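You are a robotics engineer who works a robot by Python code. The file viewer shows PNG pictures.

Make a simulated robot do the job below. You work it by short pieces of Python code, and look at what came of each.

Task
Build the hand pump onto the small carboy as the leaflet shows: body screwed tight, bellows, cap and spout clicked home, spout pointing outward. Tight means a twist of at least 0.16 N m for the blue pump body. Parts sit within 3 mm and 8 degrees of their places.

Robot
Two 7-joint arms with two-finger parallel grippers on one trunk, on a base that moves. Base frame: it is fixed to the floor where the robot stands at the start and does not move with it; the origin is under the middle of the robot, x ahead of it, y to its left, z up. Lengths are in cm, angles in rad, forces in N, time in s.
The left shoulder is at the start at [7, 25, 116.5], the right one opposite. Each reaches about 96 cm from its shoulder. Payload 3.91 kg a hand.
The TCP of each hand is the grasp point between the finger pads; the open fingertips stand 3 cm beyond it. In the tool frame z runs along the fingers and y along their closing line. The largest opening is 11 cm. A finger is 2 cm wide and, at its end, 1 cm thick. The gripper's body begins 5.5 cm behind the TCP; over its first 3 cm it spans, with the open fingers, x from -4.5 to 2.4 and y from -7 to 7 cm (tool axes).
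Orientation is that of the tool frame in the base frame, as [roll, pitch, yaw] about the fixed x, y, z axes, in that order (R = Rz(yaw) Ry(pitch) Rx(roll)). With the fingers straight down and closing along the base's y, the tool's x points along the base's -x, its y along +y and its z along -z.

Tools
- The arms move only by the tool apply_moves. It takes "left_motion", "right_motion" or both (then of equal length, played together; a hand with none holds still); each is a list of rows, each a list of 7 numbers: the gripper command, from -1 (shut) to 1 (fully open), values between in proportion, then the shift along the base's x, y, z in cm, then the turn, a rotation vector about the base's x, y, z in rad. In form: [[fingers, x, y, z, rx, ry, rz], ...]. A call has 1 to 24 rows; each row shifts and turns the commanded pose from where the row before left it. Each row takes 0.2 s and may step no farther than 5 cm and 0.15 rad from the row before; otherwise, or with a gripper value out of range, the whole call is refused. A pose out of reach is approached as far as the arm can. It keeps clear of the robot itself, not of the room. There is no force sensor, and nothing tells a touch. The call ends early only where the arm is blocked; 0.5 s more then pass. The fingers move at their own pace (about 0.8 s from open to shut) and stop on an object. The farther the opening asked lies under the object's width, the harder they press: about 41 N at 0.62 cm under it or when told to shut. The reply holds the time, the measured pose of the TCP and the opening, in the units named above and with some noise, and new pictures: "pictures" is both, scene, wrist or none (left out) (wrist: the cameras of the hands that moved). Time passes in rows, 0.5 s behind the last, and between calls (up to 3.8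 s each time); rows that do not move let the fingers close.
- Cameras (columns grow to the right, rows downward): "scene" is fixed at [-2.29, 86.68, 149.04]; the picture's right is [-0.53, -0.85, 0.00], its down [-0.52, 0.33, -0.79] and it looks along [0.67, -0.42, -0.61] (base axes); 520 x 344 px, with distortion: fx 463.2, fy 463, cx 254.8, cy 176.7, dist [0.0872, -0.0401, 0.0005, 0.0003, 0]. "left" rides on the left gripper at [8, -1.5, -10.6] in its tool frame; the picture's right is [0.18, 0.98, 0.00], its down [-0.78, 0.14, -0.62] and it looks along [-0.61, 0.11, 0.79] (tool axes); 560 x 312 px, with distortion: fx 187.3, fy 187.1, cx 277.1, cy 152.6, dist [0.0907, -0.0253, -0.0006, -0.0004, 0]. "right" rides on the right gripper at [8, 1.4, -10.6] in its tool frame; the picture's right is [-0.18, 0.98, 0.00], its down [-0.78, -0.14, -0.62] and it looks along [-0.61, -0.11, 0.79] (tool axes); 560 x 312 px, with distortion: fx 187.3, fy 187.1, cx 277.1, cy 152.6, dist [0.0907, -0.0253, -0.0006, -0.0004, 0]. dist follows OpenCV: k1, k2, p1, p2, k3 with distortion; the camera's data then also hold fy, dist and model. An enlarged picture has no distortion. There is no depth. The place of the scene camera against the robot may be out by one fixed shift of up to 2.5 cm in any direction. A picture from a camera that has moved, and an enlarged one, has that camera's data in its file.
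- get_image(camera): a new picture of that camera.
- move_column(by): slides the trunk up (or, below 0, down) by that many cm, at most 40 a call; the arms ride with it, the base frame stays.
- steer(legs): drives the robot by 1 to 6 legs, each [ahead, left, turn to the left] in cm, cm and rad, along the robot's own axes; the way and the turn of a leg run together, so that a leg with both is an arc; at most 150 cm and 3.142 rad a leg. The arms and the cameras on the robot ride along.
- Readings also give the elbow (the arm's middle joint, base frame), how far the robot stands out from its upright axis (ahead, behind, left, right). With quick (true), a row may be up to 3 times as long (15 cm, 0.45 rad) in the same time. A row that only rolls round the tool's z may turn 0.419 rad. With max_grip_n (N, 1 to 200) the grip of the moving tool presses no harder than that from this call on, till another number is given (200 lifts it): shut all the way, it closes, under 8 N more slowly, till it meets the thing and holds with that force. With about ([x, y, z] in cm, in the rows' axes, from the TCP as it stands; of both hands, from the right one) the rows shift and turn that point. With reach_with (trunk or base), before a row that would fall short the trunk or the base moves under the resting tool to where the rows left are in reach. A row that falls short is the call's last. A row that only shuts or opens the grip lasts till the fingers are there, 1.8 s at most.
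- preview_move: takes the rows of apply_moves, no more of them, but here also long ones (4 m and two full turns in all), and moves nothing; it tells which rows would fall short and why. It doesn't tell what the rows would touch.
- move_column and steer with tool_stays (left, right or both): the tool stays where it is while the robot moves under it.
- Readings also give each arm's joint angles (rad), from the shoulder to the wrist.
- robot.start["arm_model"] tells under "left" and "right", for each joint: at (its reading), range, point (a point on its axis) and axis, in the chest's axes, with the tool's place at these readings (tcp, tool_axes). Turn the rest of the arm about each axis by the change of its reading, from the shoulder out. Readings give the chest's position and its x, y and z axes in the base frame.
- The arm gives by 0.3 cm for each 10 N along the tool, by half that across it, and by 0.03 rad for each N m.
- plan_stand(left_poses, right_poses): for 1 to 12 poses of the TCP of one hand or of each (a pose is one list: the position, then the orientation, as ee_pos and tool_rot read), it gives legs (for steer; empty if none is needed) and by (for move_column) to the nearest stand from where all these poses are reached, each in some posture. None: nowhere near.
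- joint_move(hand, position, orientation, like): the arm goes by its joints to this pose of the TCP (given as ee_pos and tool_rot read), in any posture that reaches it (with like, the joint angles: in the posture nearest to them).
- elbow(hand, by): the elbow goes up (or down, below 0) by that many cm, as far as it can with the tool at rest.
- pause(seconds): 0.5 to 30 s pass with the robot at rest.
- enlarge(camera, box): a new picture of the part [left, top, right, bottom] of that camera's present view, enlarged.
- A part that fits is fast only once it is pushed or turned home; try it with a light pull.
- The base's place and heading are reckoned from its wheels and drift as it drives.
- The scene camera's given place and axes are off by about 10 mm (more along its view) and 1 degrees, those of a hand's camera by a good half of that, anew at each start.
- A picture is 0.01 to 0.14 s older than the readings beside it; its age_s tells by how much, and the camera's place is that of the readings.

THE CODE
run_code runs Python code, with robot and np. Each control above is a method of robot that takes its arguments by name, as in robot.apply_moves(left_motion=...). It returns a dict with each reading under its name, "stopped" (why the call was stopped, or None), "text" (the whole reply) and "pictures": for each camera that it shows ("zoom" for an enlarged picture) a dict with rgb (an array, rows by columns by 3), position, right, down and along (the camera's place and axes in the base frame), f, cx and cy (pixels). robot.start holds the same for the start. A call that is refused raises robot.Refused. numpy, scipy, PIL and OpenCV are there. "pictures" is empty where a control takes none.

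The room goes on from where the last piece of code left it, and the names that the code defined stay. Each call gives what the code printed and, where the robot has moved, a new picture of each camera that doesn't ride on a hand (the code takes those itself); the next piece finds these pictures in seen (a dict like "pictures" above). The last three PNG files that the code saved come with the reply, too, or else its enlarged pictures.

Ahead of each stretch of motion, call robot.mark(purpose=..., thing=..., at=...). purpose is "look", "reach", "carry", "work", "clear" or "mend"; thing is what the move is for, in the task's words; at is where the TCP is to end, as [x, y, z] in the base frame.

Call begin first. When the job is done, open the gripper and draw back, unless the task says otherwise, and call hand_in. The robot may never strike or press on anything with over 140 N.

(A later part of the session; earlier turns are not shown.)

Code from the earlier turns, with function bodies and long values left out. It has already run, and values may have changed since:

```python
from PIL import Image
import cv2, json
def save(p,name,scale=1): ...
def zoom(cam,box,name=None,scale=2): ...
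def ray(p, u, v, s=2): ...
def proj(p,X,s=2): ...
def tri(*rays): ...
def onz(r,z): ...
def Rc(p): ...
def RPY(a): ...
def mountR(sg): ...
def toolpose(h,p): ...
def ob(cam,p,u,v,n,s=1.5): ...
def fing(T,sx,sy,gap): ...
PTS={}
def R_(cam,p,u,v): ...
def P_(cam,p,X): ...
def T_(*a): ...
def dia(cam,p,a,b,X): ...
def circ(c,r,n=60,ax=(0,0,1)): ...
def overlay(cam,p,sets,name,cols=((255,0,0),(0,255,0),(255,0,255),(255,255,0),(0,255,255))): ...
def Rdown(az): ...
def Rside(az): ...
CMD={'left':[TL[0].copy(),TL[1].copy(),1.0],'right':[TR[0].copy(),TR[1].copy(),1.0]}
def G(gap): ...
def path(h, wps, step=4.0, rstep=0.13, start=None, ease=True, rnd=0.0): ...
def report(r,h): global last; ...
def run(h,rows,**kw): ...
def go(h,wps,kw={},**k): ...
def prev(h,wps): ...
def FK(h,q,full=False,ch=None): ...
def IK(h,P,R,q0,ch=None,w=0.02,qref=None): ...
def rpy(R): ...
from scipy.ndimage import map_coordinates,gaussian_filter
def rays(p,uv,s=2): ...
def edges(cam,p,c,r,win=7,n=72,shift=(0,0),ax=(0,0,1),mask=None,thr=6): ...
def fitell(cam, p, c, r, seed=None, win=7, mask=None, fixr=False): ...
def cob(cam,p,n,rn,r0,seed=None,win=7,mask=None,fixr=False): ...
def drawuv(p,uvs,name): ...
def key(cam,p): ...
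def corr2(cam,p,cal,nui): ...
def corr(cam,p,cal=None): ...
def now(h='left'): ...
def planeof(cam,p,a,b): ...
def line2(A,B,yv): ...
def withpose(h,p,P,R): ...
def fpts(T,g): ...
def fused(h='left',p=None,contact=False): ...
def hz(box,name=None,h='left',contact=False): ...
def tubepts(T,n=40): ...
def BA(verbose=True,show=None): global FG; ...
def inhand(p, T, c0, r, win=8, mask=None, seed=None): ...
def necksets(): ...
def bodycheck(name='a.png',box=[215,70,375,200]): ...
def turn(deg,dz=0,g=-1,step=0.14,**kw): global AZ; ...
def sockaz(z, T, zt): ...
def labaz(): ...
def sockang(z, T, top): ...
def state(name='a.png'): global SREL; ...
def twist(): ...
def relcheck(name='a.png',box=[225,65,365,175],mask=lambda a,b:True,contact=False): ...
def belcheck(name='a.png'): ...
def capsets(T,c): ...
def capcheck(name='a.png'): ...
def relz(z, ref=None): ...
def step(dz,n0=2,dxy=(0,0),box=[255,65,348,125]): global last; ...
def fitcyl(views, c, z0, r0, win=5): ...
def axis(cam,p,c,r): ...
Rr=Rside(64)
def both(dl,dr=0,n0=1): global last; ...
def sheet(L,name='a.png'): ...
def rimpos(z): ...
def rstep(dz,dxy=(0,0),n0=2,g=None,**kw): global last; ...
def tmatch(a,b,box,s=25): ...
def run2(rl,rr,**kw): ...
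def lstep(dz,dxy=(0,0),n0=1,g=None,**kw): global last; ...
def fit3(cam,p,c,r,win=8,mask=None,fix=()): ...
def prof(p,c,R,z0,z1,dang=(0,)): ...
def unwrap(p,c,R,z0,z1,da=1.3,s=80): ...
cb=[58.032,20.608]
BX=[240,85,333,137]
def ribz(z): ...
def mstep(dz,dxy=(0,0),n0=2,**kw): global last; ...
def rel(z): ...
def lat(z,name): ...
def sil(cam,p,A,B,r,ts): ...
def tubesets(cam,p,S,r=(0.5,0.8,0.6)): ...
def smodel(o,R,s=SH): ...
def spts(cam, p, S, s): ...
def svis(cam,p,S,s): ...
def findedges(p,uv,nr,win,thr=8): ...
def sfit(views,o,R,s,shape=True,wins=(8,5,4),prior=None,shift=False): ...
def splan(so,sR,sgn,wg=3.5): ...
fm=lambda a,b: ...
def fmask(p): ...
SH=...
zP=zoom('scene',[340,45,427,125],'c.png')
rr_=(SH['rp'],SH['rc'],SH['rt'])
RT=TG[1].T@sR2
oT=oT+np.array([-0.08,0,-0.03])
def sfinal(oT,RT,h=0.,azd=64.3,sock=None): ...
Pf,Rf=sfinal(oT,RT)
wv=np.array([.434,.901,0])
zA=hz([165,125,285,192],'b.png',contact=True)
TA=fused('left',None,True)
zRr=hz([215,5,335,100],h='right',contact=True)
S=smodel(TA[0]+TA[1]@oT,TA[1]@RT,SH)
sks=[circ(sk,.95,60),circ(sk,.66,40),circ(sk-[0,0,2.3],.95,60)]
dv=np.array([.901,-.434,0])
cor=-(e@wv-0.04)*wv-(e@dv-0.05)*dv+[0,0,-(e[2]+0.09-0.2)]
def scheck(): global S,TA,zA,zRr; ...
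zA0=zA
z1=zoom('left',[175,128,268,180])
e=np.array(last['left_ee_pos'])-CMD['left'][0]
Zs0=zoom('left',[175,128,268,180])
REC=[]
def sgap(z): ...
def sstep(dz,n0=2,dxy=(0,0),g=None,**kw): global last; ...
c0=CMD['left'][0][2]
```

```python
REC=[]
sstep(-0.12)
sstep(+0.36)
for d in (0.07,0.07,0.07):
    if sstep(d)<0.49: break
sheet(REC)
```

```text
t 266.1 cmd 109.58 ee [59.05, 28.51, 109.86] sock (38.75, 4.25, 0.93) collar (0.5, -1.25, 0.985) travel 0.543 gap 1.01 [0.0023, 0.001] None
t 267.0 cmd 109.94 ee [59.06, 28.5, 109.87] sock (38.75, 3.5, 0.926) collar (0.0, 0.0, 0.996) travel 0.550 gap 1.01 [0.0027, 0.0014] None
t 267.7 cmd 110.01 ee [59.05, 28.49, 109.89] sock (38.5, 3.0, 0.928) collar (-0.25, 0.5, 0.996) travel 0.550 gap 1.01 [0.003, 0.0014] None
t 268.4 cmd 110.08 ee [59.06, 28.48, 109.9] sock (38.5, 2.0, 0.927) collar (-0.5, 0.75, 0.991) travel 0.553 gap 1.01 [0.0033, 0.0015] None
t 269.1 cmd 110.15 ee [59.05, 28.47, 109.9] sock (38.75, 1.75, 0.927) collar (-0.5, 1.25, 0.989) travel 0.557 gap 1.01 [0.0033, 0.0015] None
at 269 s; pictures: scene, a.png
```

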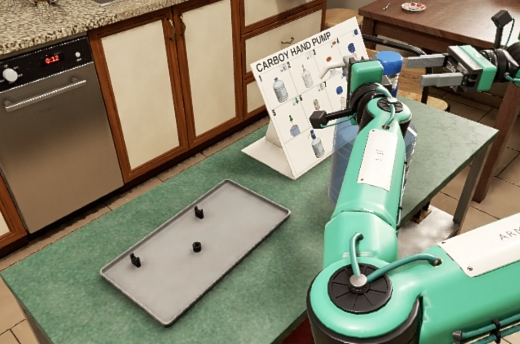

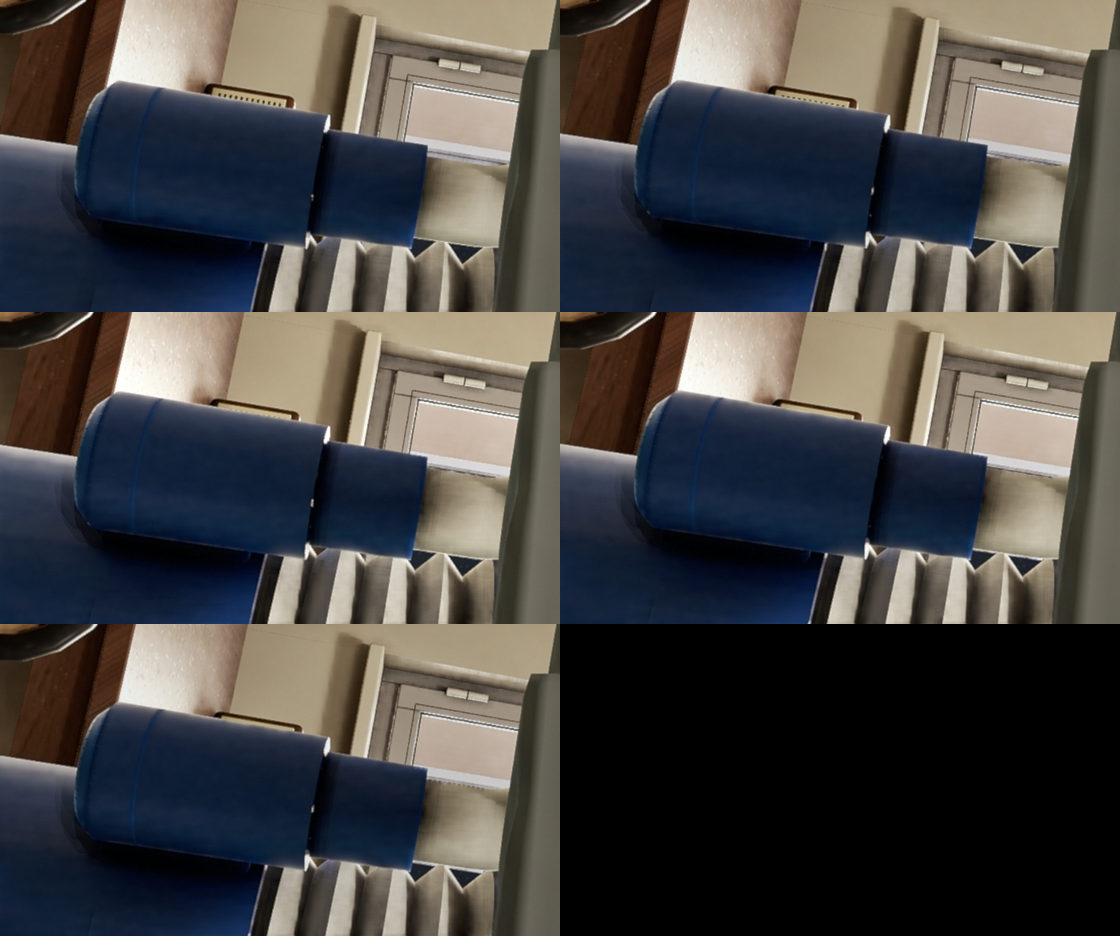

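```python
pb=CMD['left'][0]-Rf[:,2]*5.5+wv*1.0+[0,0,-0.25]
prev('left',[(pb,Rf,0)])
robot.mark(purpose='clear',thing='spout',at=list(pb))
r=run('left',[[-1,0,0,-0.25,0,0,0],[-1,0,0,0,0,0,0],[G(3),0,0,0,0,0,0],[G(3),0,0,0,0,0,0]]+path('left',[(pb,Rf,G(3))],step=1.8,start=[CMD['left'][0]+[0,0,-.25],Rf,G(3)])+[[G(3),0,0,0,0,0,0]])
save(r['pictures']['left'],'a.png',2)
zE=hz([185,100,305,180],'b.png',contact=True)
z=zoom('right',BX);rim,rb=ribz(z);print(rim,rb-rim)
zRr=hz([215,30,335,150],'c.png',h='right',contact=True)
```

```text
every row is in reach
t 271.5 stop None left pos [ 54.54  32.   109.72] err [0.002 0.347 0.109] roterr [-0.006 -0.001  0.   ] gap 3.0 q [0.593, 1.511, -0.824, 2.323, -0.668, -0.408, 0.564] elb [10.16, 64.64, 114.06]
   campose err [ 0.075  0.227 -0.071] [-0.004 -0.002  0.001]
105.52242796471403 [-0.046  0.75   1.549  2.247]
at 272 s; pictures: scene, a.png, b.png, c.png
```

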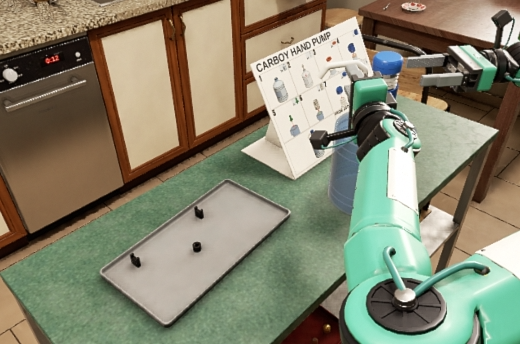

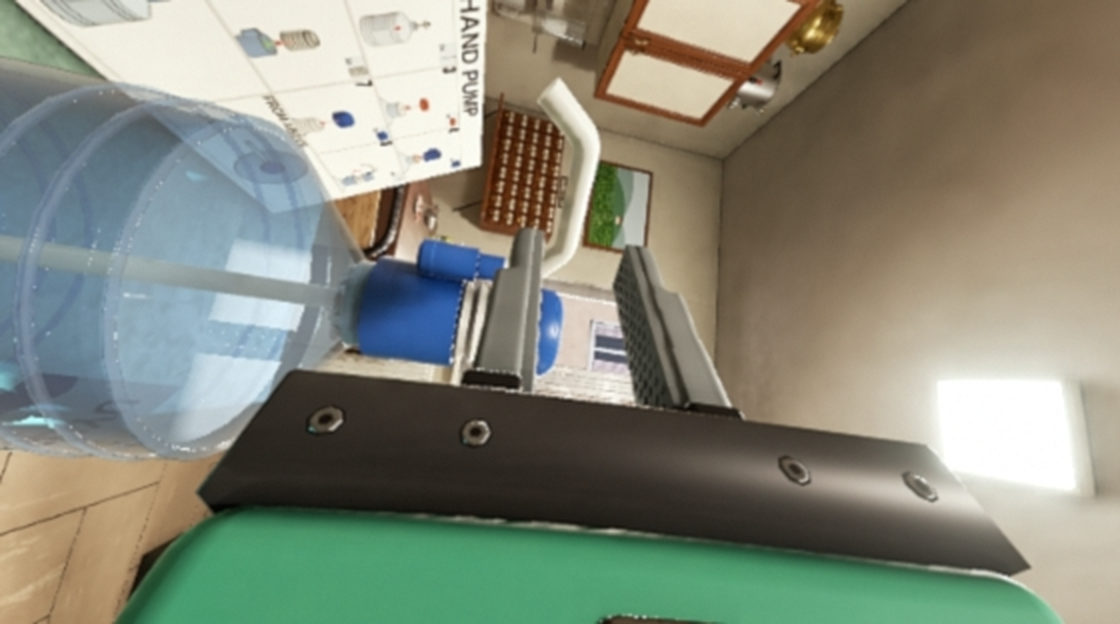

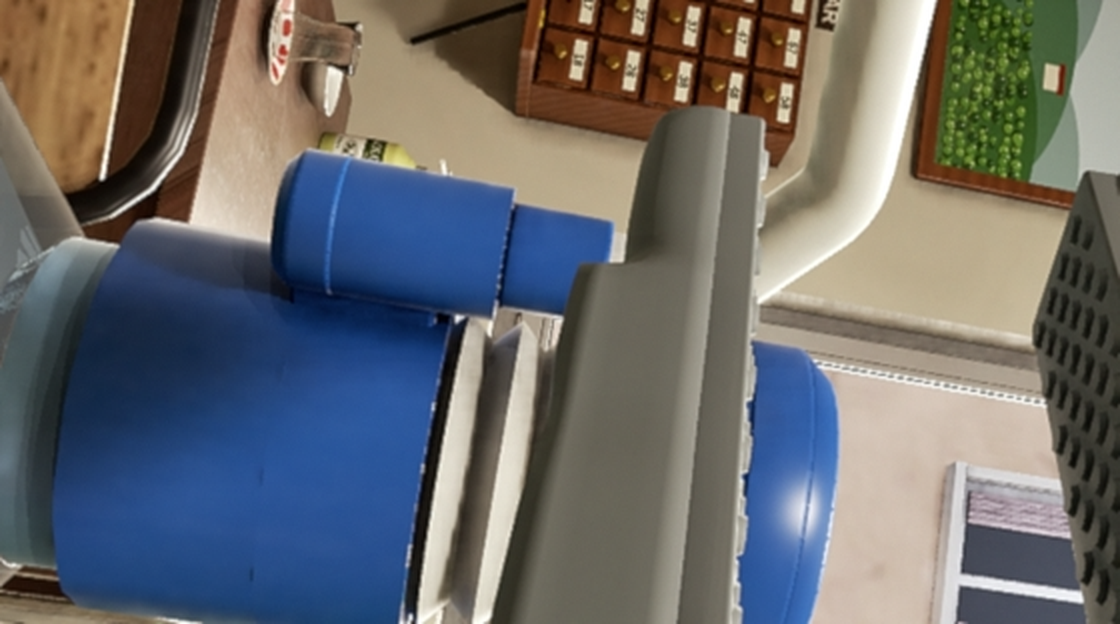

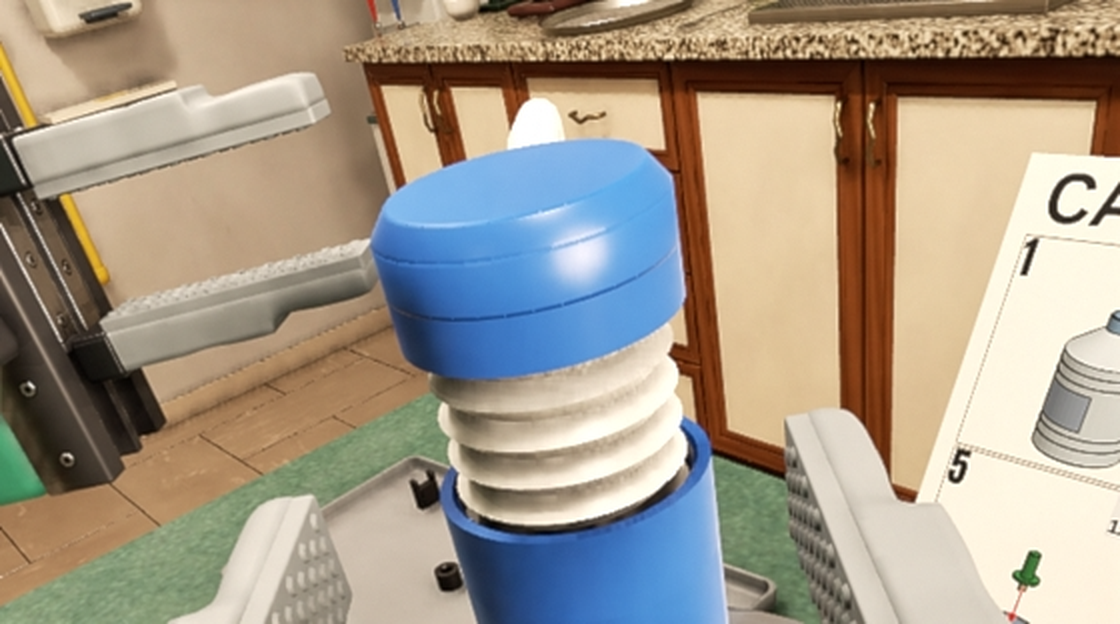

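```python
zF=hz([200,108,293,160],'a.png',contact=True)
zF2=hz([185,135,278,187],'b.png',contact=True)
zF3=hz([240,52,333,104],'c.png',h='right',contact=True)
```

```text
at 272 s; pictures: a.png, b.png, c.png
```

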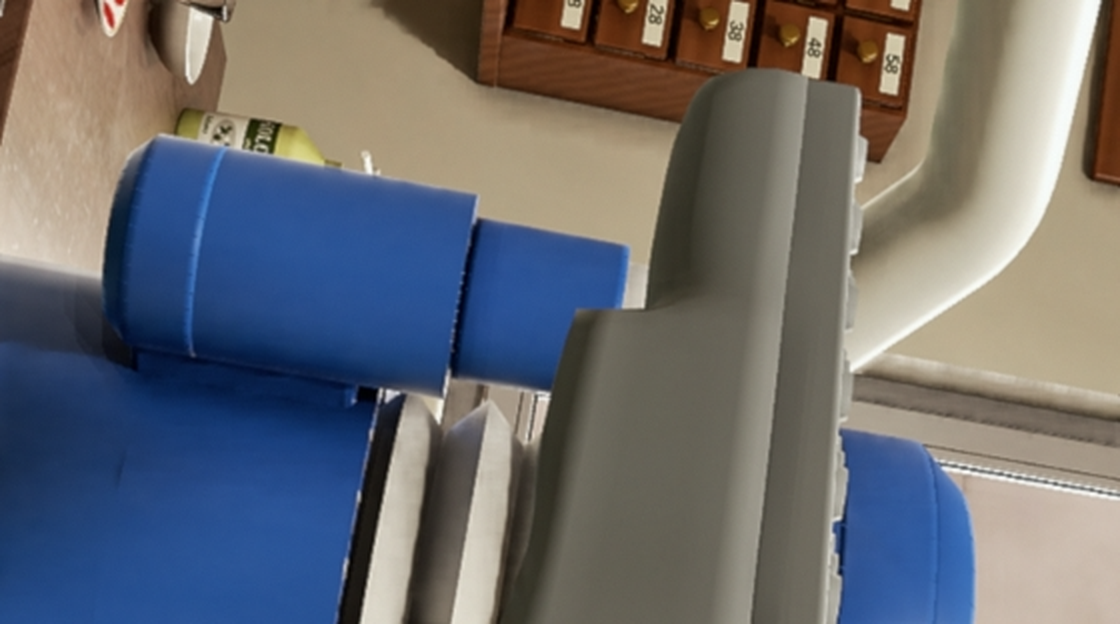

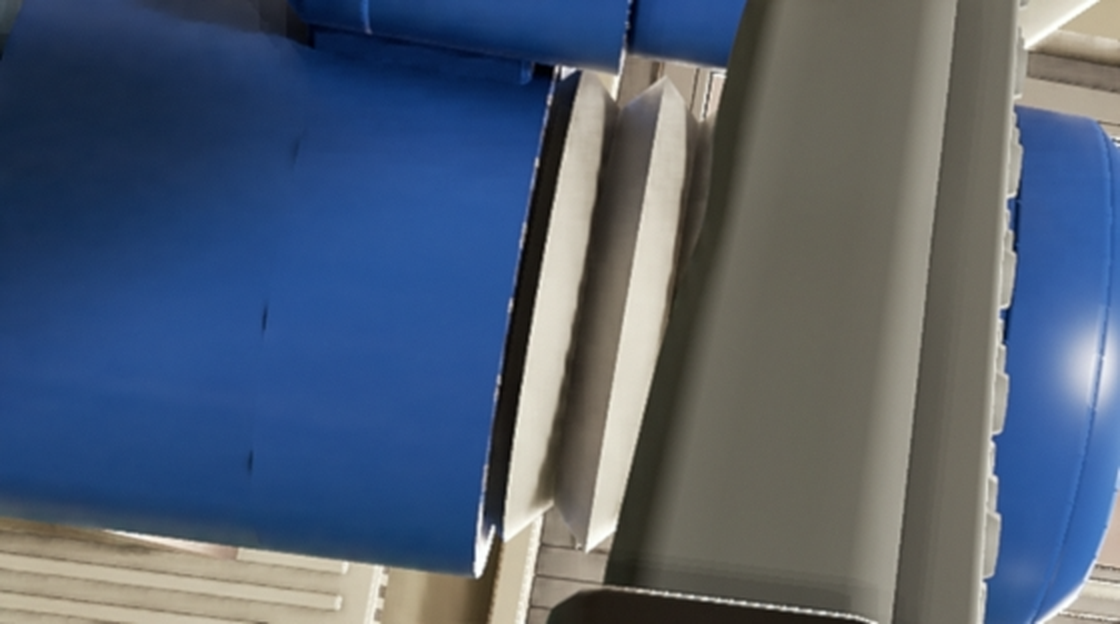

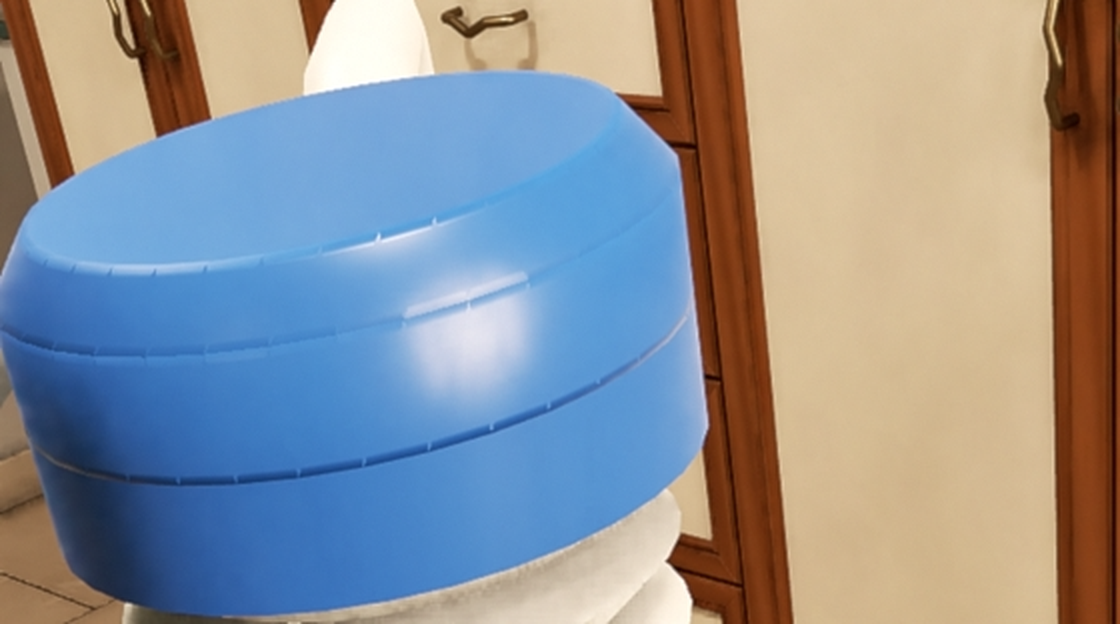

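```python
def sideview(cam,p,c,z0=102.0,z1=111.6,hw=3.5,s=100):
    # resample the picture onto the vertical plane through the axis that faces the camera
    q=corr(cam,p);d=np.array(c[:2])-q['position'][:2];D=np.linalg.norm(d);d/=D;e=np.array([d[1],-d[0]])
    U,Z=np.meshgrid(np.arange(-hw,hw,1/s),np.arange(z1,z0,-1/s));XY=np.array(c[:2])+U.ravel()[:,None]*e
    uv=((P_(cam,p,np.c_[XY,Z.ravel()])+.5)/2-.5).astype(np.float32)
    im=cv2.remap(p['rgb'],uv[:,0].reshape(U.shape),uv[:,1].reshape(U.shape),cv2.INTER_CUBIC).copy();print(cam,'right dir',e,'D',D)
    return im
def grid(im,xs,hw=3.5,s=100):
    im=im.copy()
    for x in xs:
        for y in range(0,im.shape[0],14): cv2.line(im,(int(round((hw+x)*s)),y),(int(round((hw+x)*s)),y+3),(255,0,0),1)
    return im
zr1=hz([235,55,335,150],h='right',contact=True);zr2=hz([240,92,333,144],h='right',contact=True)
A=sideview('right',zr1,cb);B=sideview('scene',zP,[58.03,20.70]);C=sideview('left',zF2,[58.03,20.70])
Image.fromarray(grid(A,[-3,-2.5,2.5,3])).save('a.png');Image.fromarray(grid(B,[-3,-2.5,2.5,3])).save('b.png');Image.fromarray(grid(C,[-3,-2.5,2.5,3])).save('c.png')
```

```text
right right dir [ 0.934 -0.357] D 19.324203631319723
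scene right dir [-0.741 -0.671] D 88.41913329005106
left right dir [-0.926 -0.378] D 23.689552960833694
at 272 s; pictures: a.png, b.png, c.png
```

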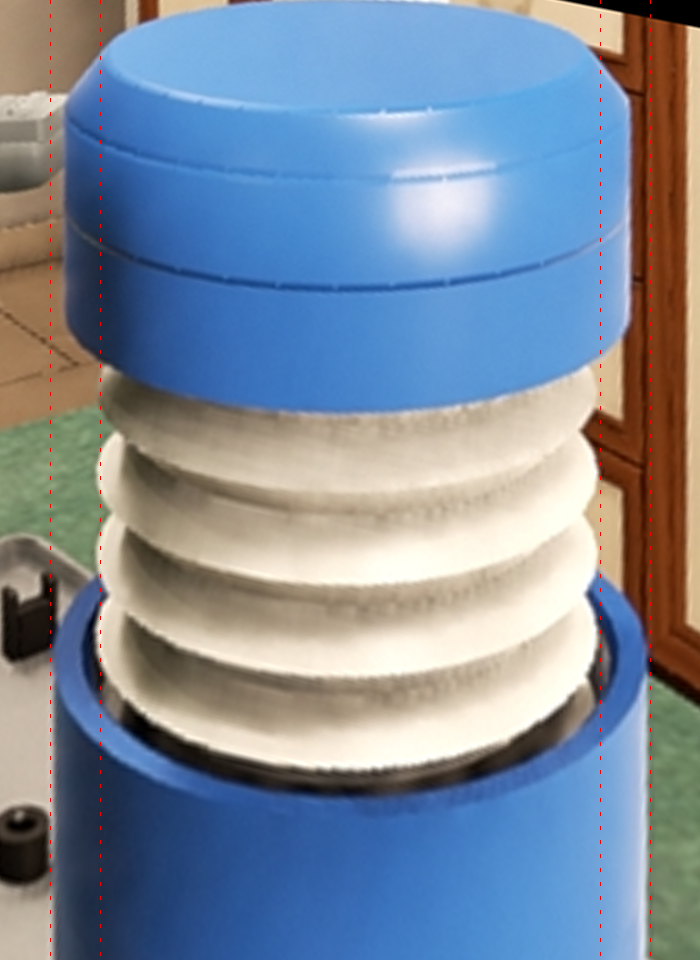

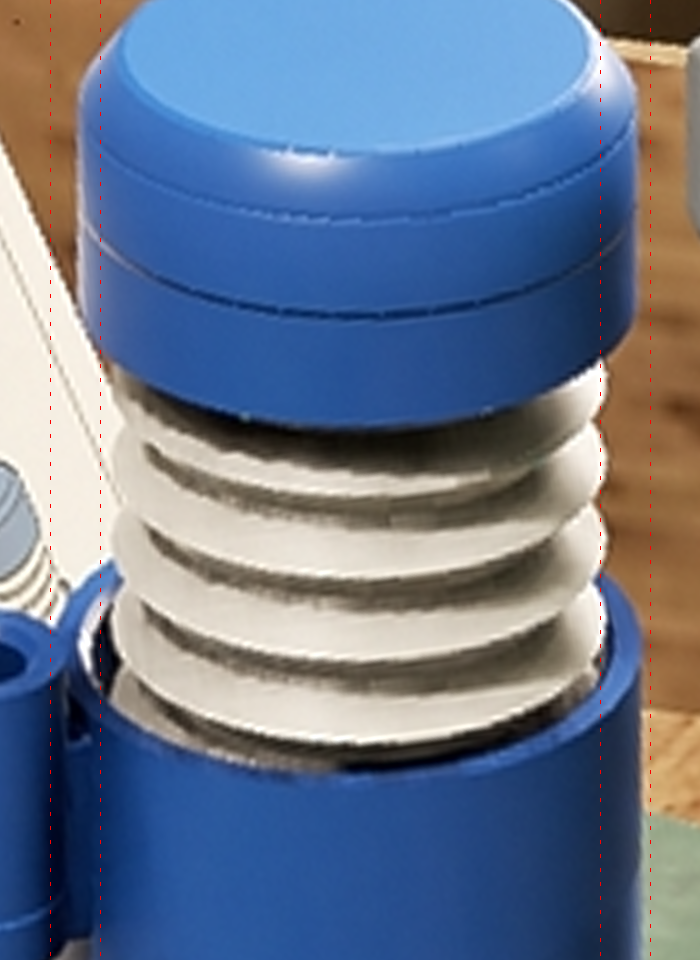

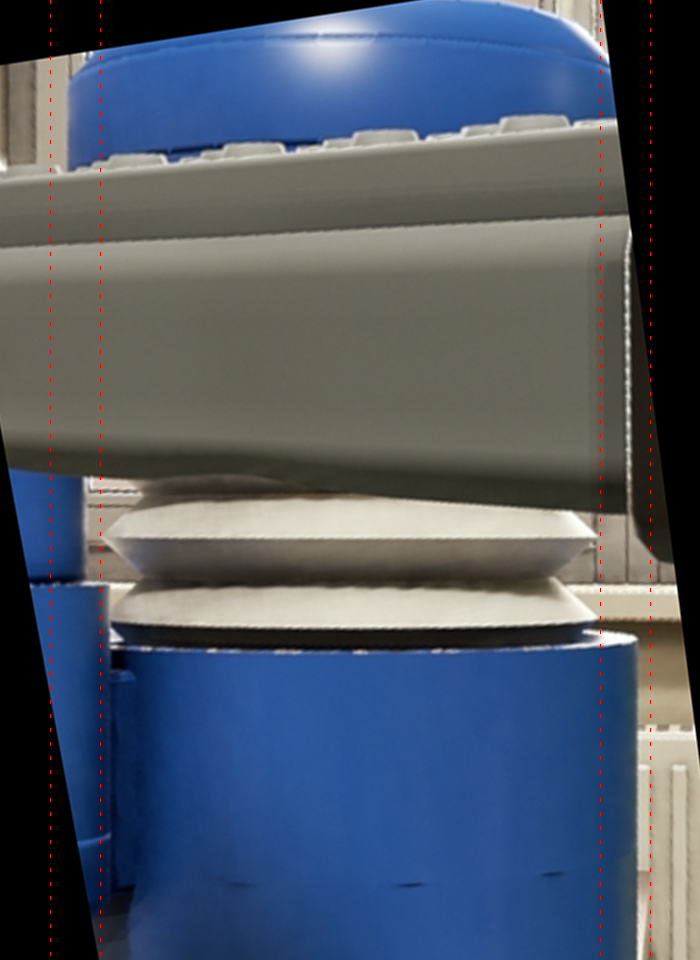

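```python
TL=fused('left',None,True);CL=[58.03,20.70]
def lview(show=None):
    z=withpose('left',zoom('left',[185,135,278,187]),*TL)
    im=sideview_q('left',z,CL,104.4,107.0,3.5,150)
    a=im.astype(float);L=gaussian_filter(a.mean(2)[:,375:675].mean(1),1.5);b=gaussian_filter((a[...,2]-a[...,0])[:,375:675].mean(1),1.5)
    zs=107.0-np.arange(len(L))/150
    g=np.gradient(b);m=(zs>104.9)&(zs<105.4);i=np.argmax(g*m);w=np.maximum(g-.5*g[i],0)*(abs(zs-zs[i])<.05);rim=w@zs/w.sum()
    g=-np.gradient(L);m=(zs>rim+.1)&(zs<rim+.85);i=np.argmax(g*m);w=np.maximum(g-.5*g[i],0)*(abs(zs-zs[i])<.05);rib=w@zs/w.sum()
    return rim,rib-rim,im
def sideview_q(cam,p,c,z0,z1,hw,s):
    q=corr(cam,p);d=np.array(c[:2])-q['position'][:2];d/=np.linalg.norm(d);e=np.array([d[1],-d[0]])
    U,Z=np.meshgrid(np.arange(-hw,hw,1/s),np.arange(z1,z0,-1/s));XY=np.array(c[:2])+U.ravel()[:,None]*e
    uv=((P_(cam,p,np.c_[XY,Z.ravel()])+.5)/2-.5).astype(np.float32)
    return cv2.remap(p['rgb'],uv[:,0].reshape(U.shape),uv[:,1].reshape(U.shape),cv2.INTER_CUBIC).copy()
rim,lev,im0=lview();print('floor level',rim,lev)
pg=np.array([57.47,19.20,107.05])
robot.mark(purpose='mend',thing='bellows',at=list(pg))
r=go('right',[(pg,Rr,G(6.4))],step=1.8,kw=dict(max_grip_n=200))
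rim,lev,im1=lview();print(rim,lev)
z=hz([205,70,355,190],'b.png',h='right',contact=True)
Image.fromarray(np.vstack([grid(i,[-2.6,2.4,2.87],3.5,150) for i in (im0,im1)])).save('a.png')
```

```text
floor level 105.08215859196439 0.23990223583771808
t 273.1 stop None right pos [ 57.34  19.15 107.19] err [-0.13 -0.05  0.14] roterr [-0.003  0.004 -0.   ] gap 6.41 q [0.77, 0.101, -0.908, 1.824, -2.508, 0.576, 0.124] elb [35.79, -27.47, 88.75]
   campose err [-0.122 -0.141  0.116] [-0.006  0.005  0.001]
105.10191379604052 0.23585823876240397
at 273 s; pictures: scene, b.png, a.png
```

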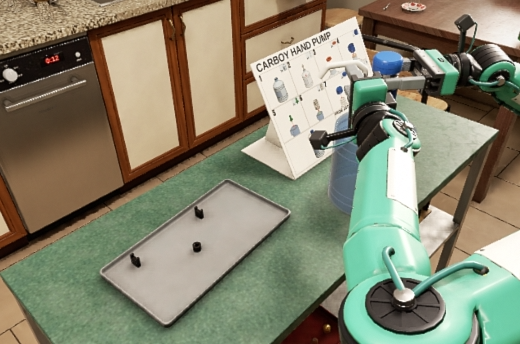

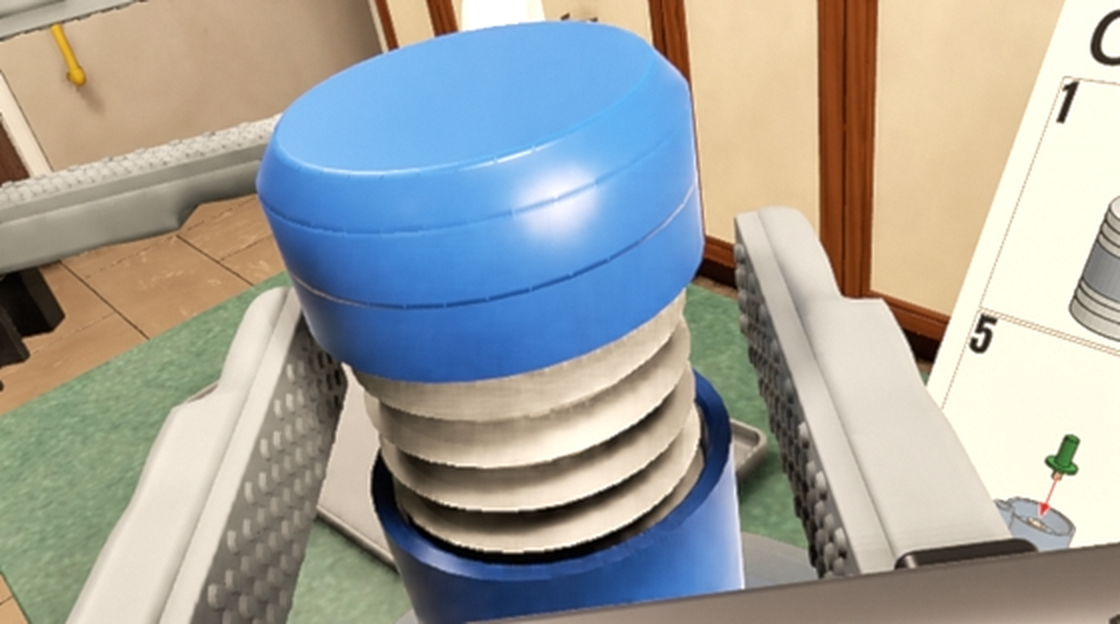

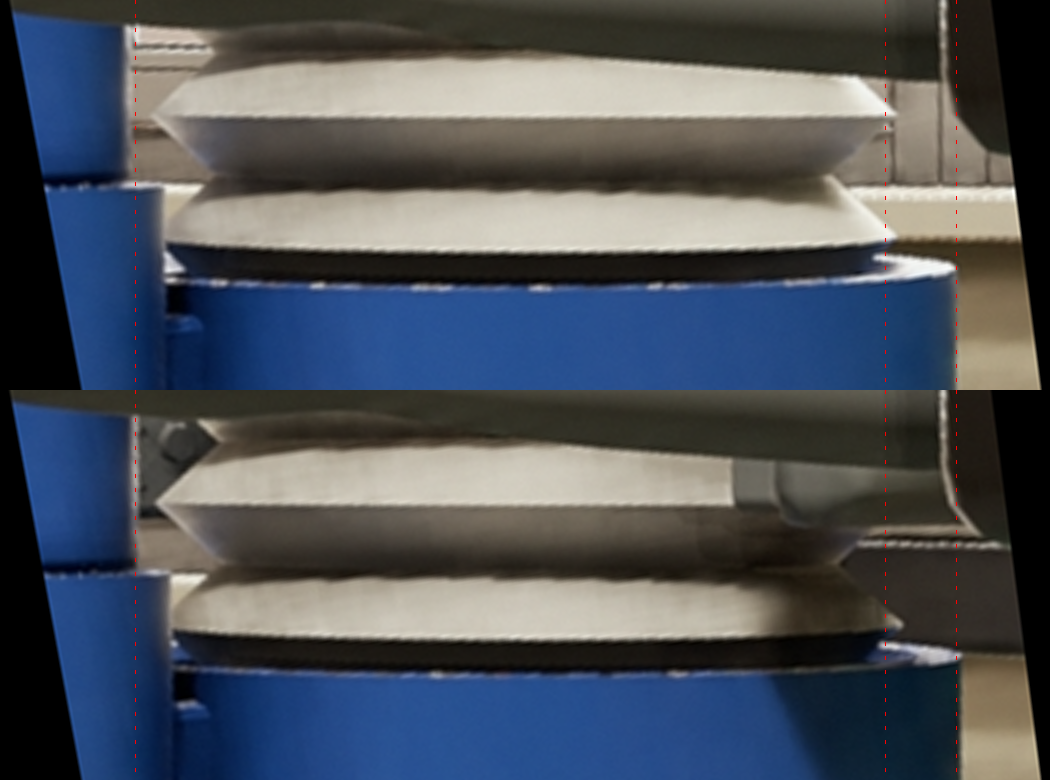

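```python
r=run('right',[[-1,0,0,0,0,0,0]]*4)
rim,lev,im0=lview();print('gripped',rim,lev)
p0=CMD['right'][0].copy();pc=p0+wv*0.08
r=go('right',[(pc+[0,0,3.7],None,-1)],step=1.1)
ztop=zoom('left',[185,120,305,190])
r=go('right',[(pc+[0,0,0.45],None,-1)],step=0.7)
r=run('right',[[-1,0,0,0,0,0,0]]*2)
rim,lev,im1=lview();print(rim,lev,last['chest axes'][2])
z=hz([205,70,355,190],'b.png',h='right',contact=True);save(ztop,'c.png',2)
Image.fromarray(np.vstack([grid(i,[-2.6,2.4,2.87],3.5,150) for i in (im0,im1)])).save('a.png')
```

```text
t 274.2 stop None right pos [ 57.23  19.06 107.14] err [-0.24 -0.14  0.09] roterr [ 0.     0.002 -0.002] gap 4.82 q [0.766, 0.101, -0.908, 1.826, -2.512, 0.571, 0.122] elb [35.64, -26.98, 88.57]
   campose err [-0.24  -0.303  0.156] [-0.     0.    -0.001]
gripped 105.08351614436877 0.2445321821151083
t 275.7 stop None right pos [ 57.32  19.18 110.79] err [-0.185 -0.092  0.04 ] roterr [-0.     0.002 -0.002] gap 4.82 q [0.824, 0.079, -0.88, 1.84, -2.505, 0.641, 0.161] elb [37.24, -26.82, 90.27]
   campose err [-0.195 -0.224  0.079] [-0.     0.002 -0.   ]
t 277.4 stop None right pos [ 57.22  19.23 107.61] err [-0.285 -0.042  0.11 ] roterr [-0.001  0.004  0.002] gap 4.82 q [0.773, 0.094, -0.904, 1.822, -2.51, 0.581, 0.124] elb [35.81, -27.04, 88.58]
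   campose err [-0.192 -0.135  0.087] [-0.002  0.002 -0.001]
t 277.8 stop None right pos [ 57.22  19.21 107.63] err [-0.285 -0.062  0.13 ] roterr [-0.001  0.004  0.002] gap 4.82 q [0.773, 0.094, -0.902, 1.824, -2.508, 0.581, 0.124] elb [35.81, -27.04, 88.58]
   campose err [-0.184 -0.153  0.11 ] [-0.002  0.003 -0.001]
105.07730338288403 0.7364797177351505 [0.003, 0.0018, 1.0]
at 278 s; pictures: scene, b.png, c.png, a.png
```

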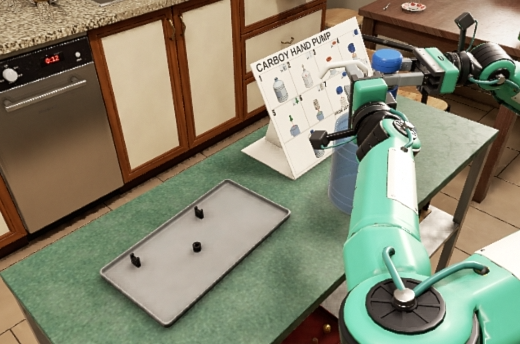

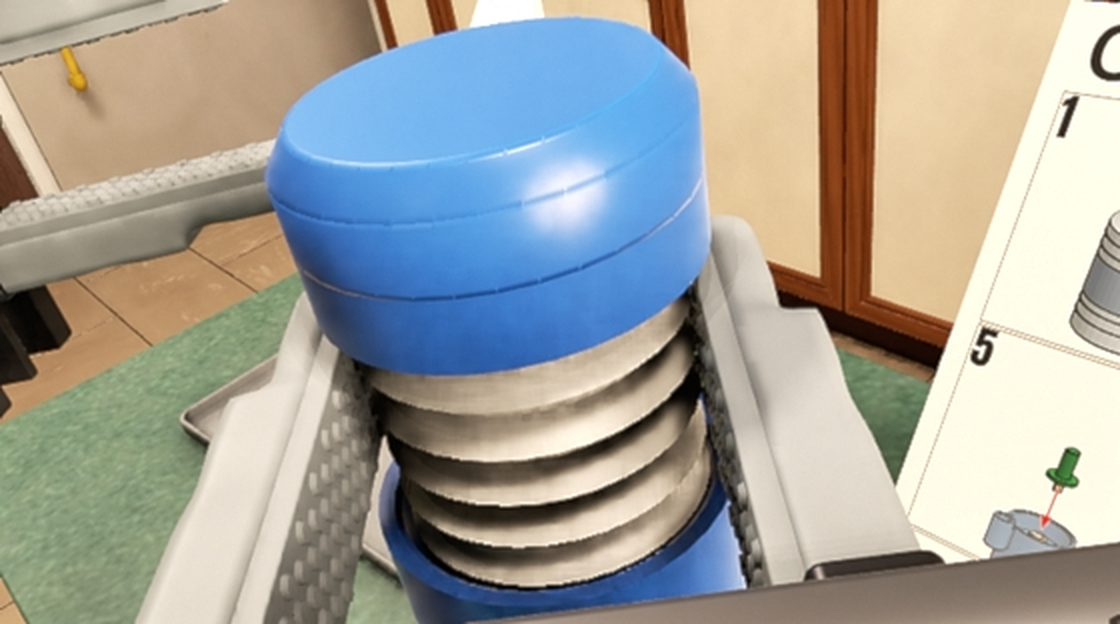

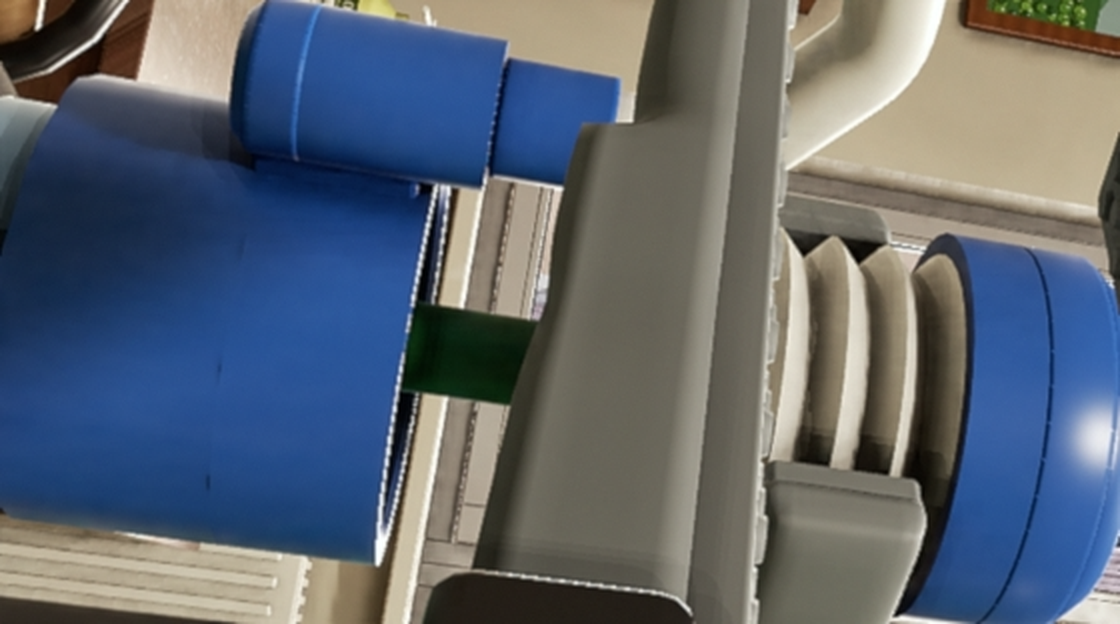

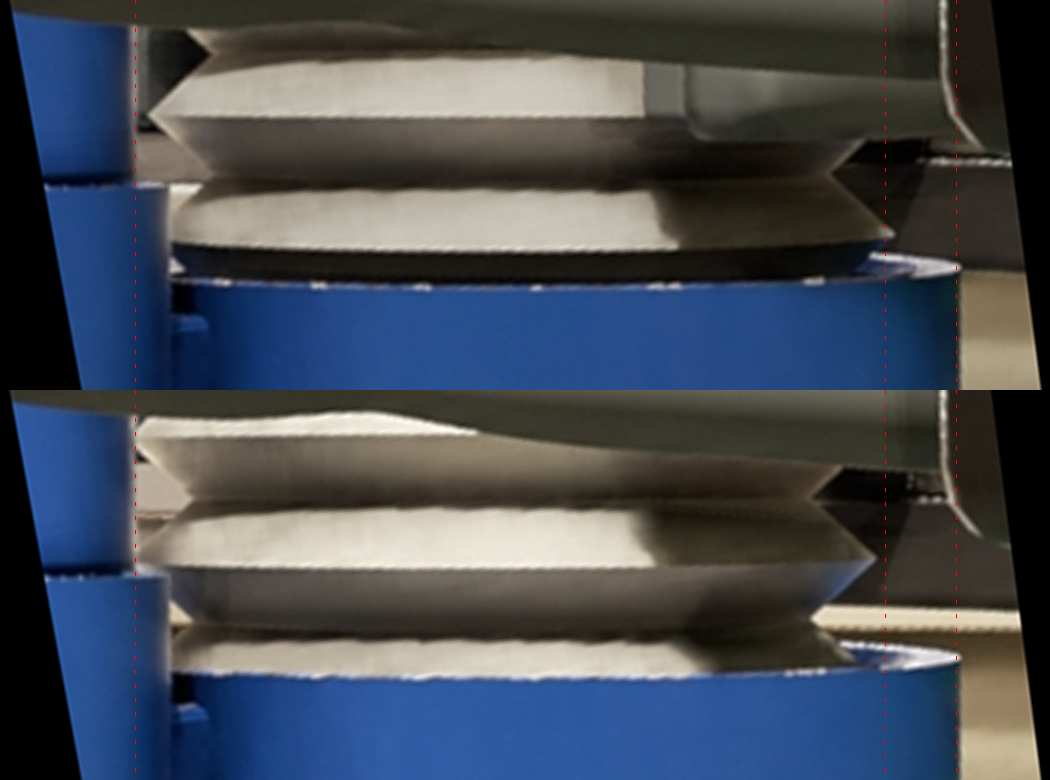

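```python
def rview():
    z=hz([232,120,340,181],h='right',contact=True)
    return sideview_q('right',z,cb,102.6,107.6,3.5,150)
im=rview();Image.fromarray(grid(im,[-3.03,-2.6,-2.52,2.52,2.6,3.03],3.5,150)).save('a.png')
```

```text
at 278 s; pictures: a.png
```

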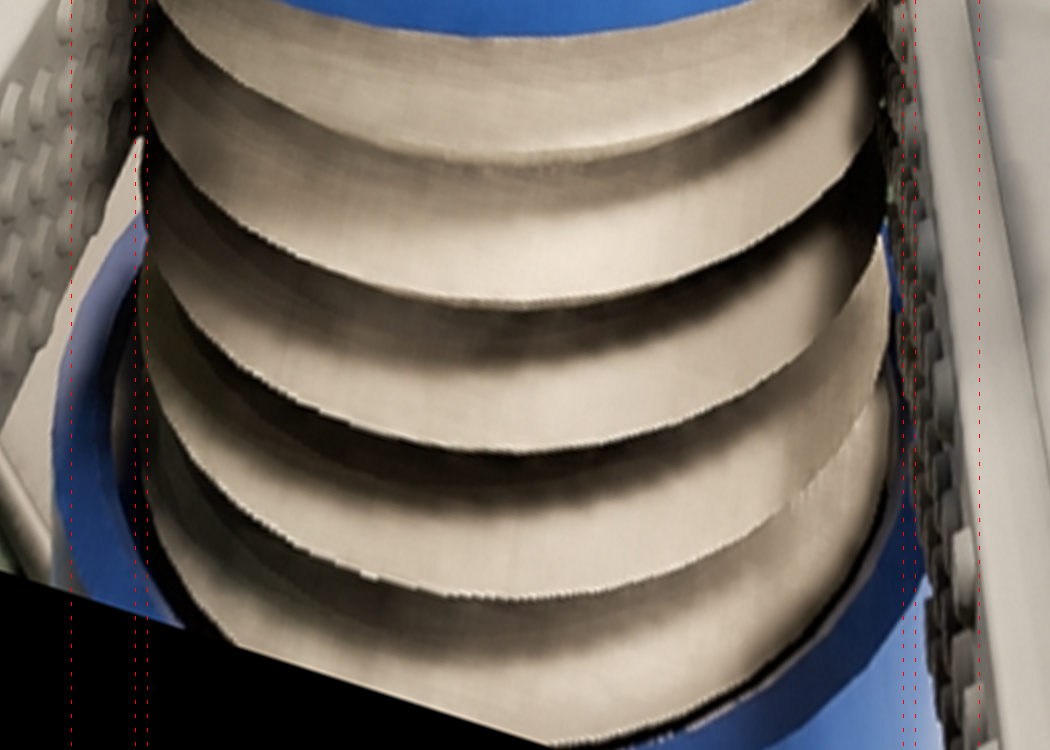

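```python
IMS=[]
def bstep(dz,dxy=(0,0),n0=2,g=None,**kw):
    g=CMD['right'][2] if g is None else g
    r=robot.apply_moves(right_motion=[[g,dxy[0],dxy[1],dz,0,0,0]]+[[g,0,0,0,0,0,0]]*n0,pictures='none',**kw)
    CMD['right'][0]=CMD['right'][0]+[dxy[0],dxy[1],dz];CMD['right'][2]=g
    global last;last=r
    rim,lev,im=lview();IMS.append(im)
    print('t',r['t'],'cmd %.2f'%CMD['right'][0][2],'ee',r['right_ee_pos'],'rim %.3f level %.3f'%(rim,lev),'gap',r['right_finger_gap'],r['chest axes'][2][:2],r['stopped']);return lev
def strip(L,name='a.png'): Image.fromarray(np.vstack([grid(i,[-2.6,2.4,2.87],3.5,150)[130:330] for i in L])).save(name)
robot.mark(purpose='mend',thing='bellows',at=list(CMD['right'][0]*[1,1,0]+[0,0,106.8]))
bstep(-0.27,(-0.068,0.008),n0=3)
strip(IMS);Image.fromarray(grid(rview(),[-3.03,-2.6,-2.52,2.52,2.6,3.03],3.5,150)).save('b.png')
```

```text
t 278.7 cmd 107.23 ee [57.36, 19.11, 107.33] rim 105.090 level 0.471 gap 4.82 [0.003, 0.0018] None
at 279 s; pictures: scene, a.png, b.png
```

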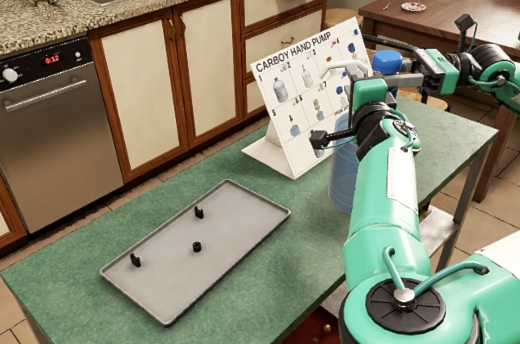

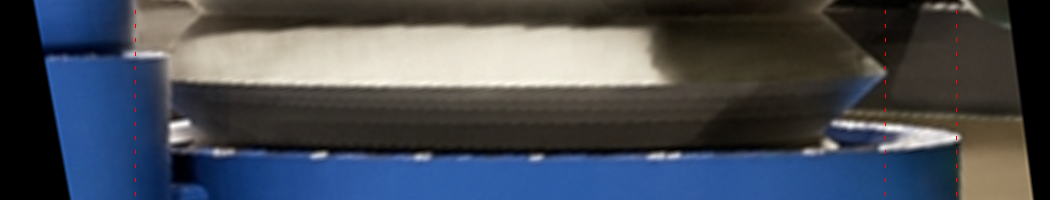

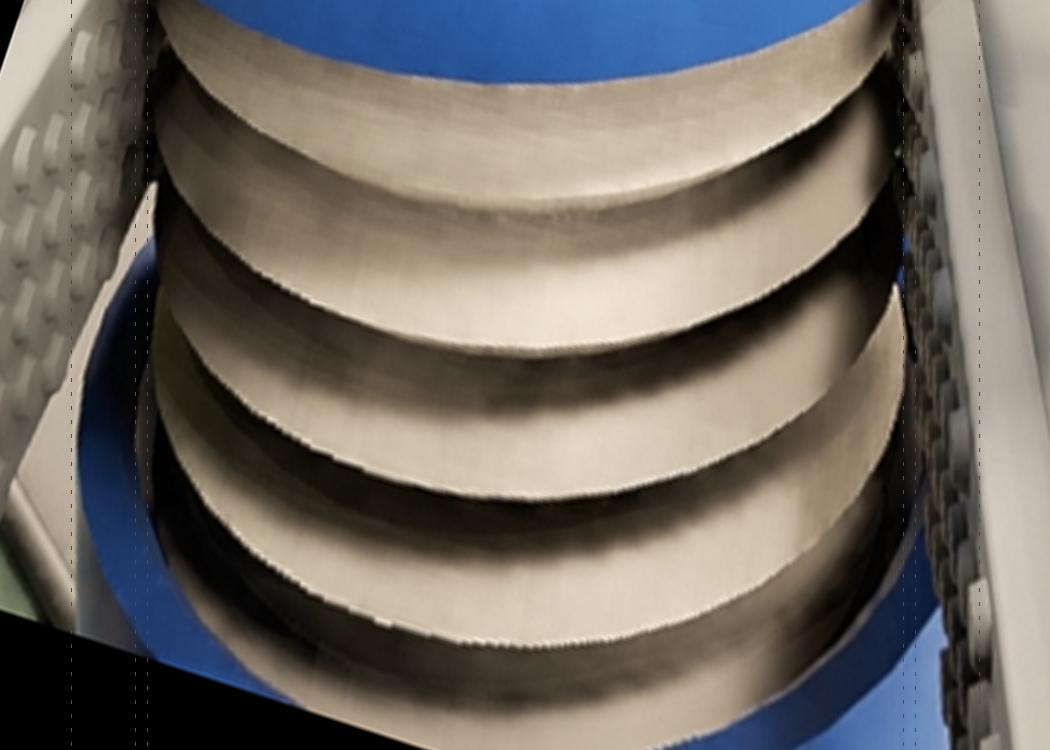

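```python
IMS=[]
for i in range(5):
    lev=bstep(-0.09)
    if lev<0.29: break
strip(IMS)
```

```text
t 279.4 cmd 107.14 ee [57.3, 19.21, 107.28] rim 105.085 level 0.380 gap 4.82 [0.0029, 0.0018] None
t 280.1 cmd 107.05 ee [57.33, 19.21, 107.26] rim 105.074 level 0.365 gap 4.82 [0.0027, 0.0017] None
t 280.8 cmd 106.96 ee [57.26, 19.17, 107.07] rim 105.095 level 0.256 gap 4.82 [0.0029, 0.0018] None
at 281 s; pictures: scene, a.png
```

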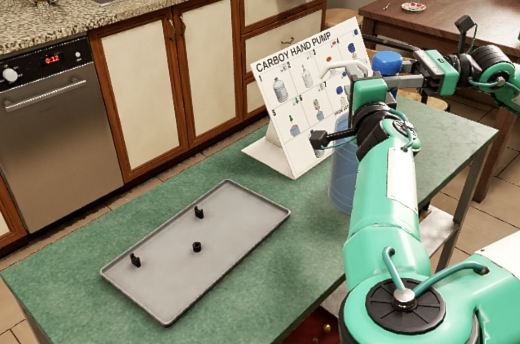

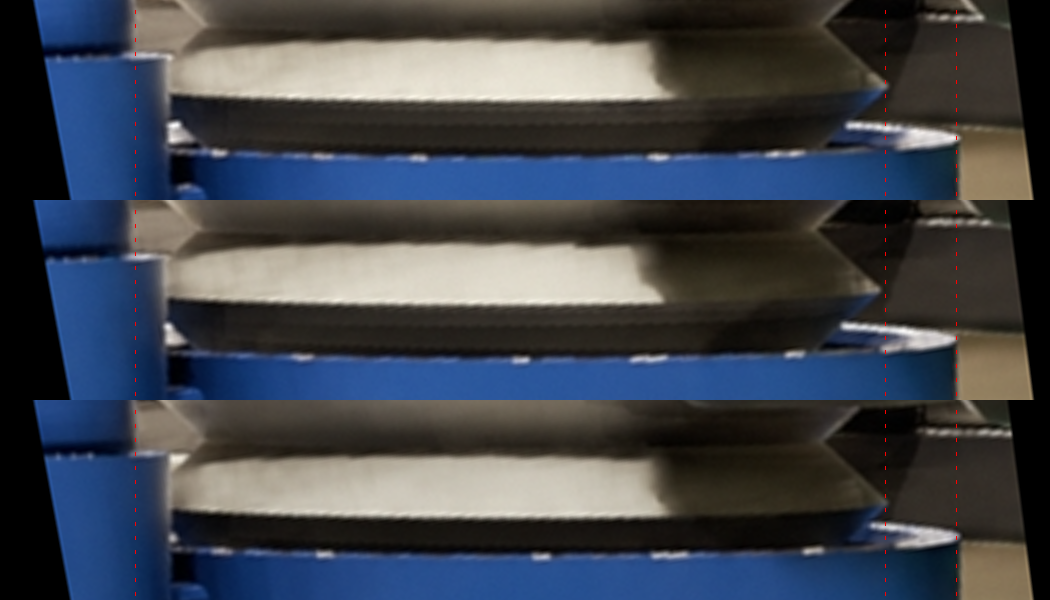

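```python
IMS=[]
robot.mark(purpose='work',thing='bellows',at=list(CMD['right'][0]*[1,1,0]+[0,0,106.7]))
bstep(-0.26,n0=3)
bstep(+0.30)
for i in range(3):
    lev=bstep(0.06)
    if lev>0.32: break
strip(IMS)
```

```text
t 281.7 cmd 106.70 ee [57.26, 19.17, 107.07] rim 105.089 level 0.256 gap 4.82 [0.0025, 0.0019] None
t 282.4 cmd 107.00 ee [57.27, 19.18, 107.07] rim 105.067 level 0.258 gap 4.82 [0.0026, 0.0017] None
t 283.1 cmd 107.06 ee [57.27, 19.17, 107.07] rim 105.085 level 0.254 gap 4.82 [0.0028, 0.002] None
t 283.8 cmd 107.12 ee [57.27, 19.17, 107.08] rim 105.083 level 0.255 gap 4.82 [0.0029, 0.002] None
t 284.5 cmd 107.18 ee [57.27, 19.18, 107.08] rim 105.099 level 0.255 gap 4.82 [0.0031, 0.0022] None
at 285 s; pictures: scene, a.png
```

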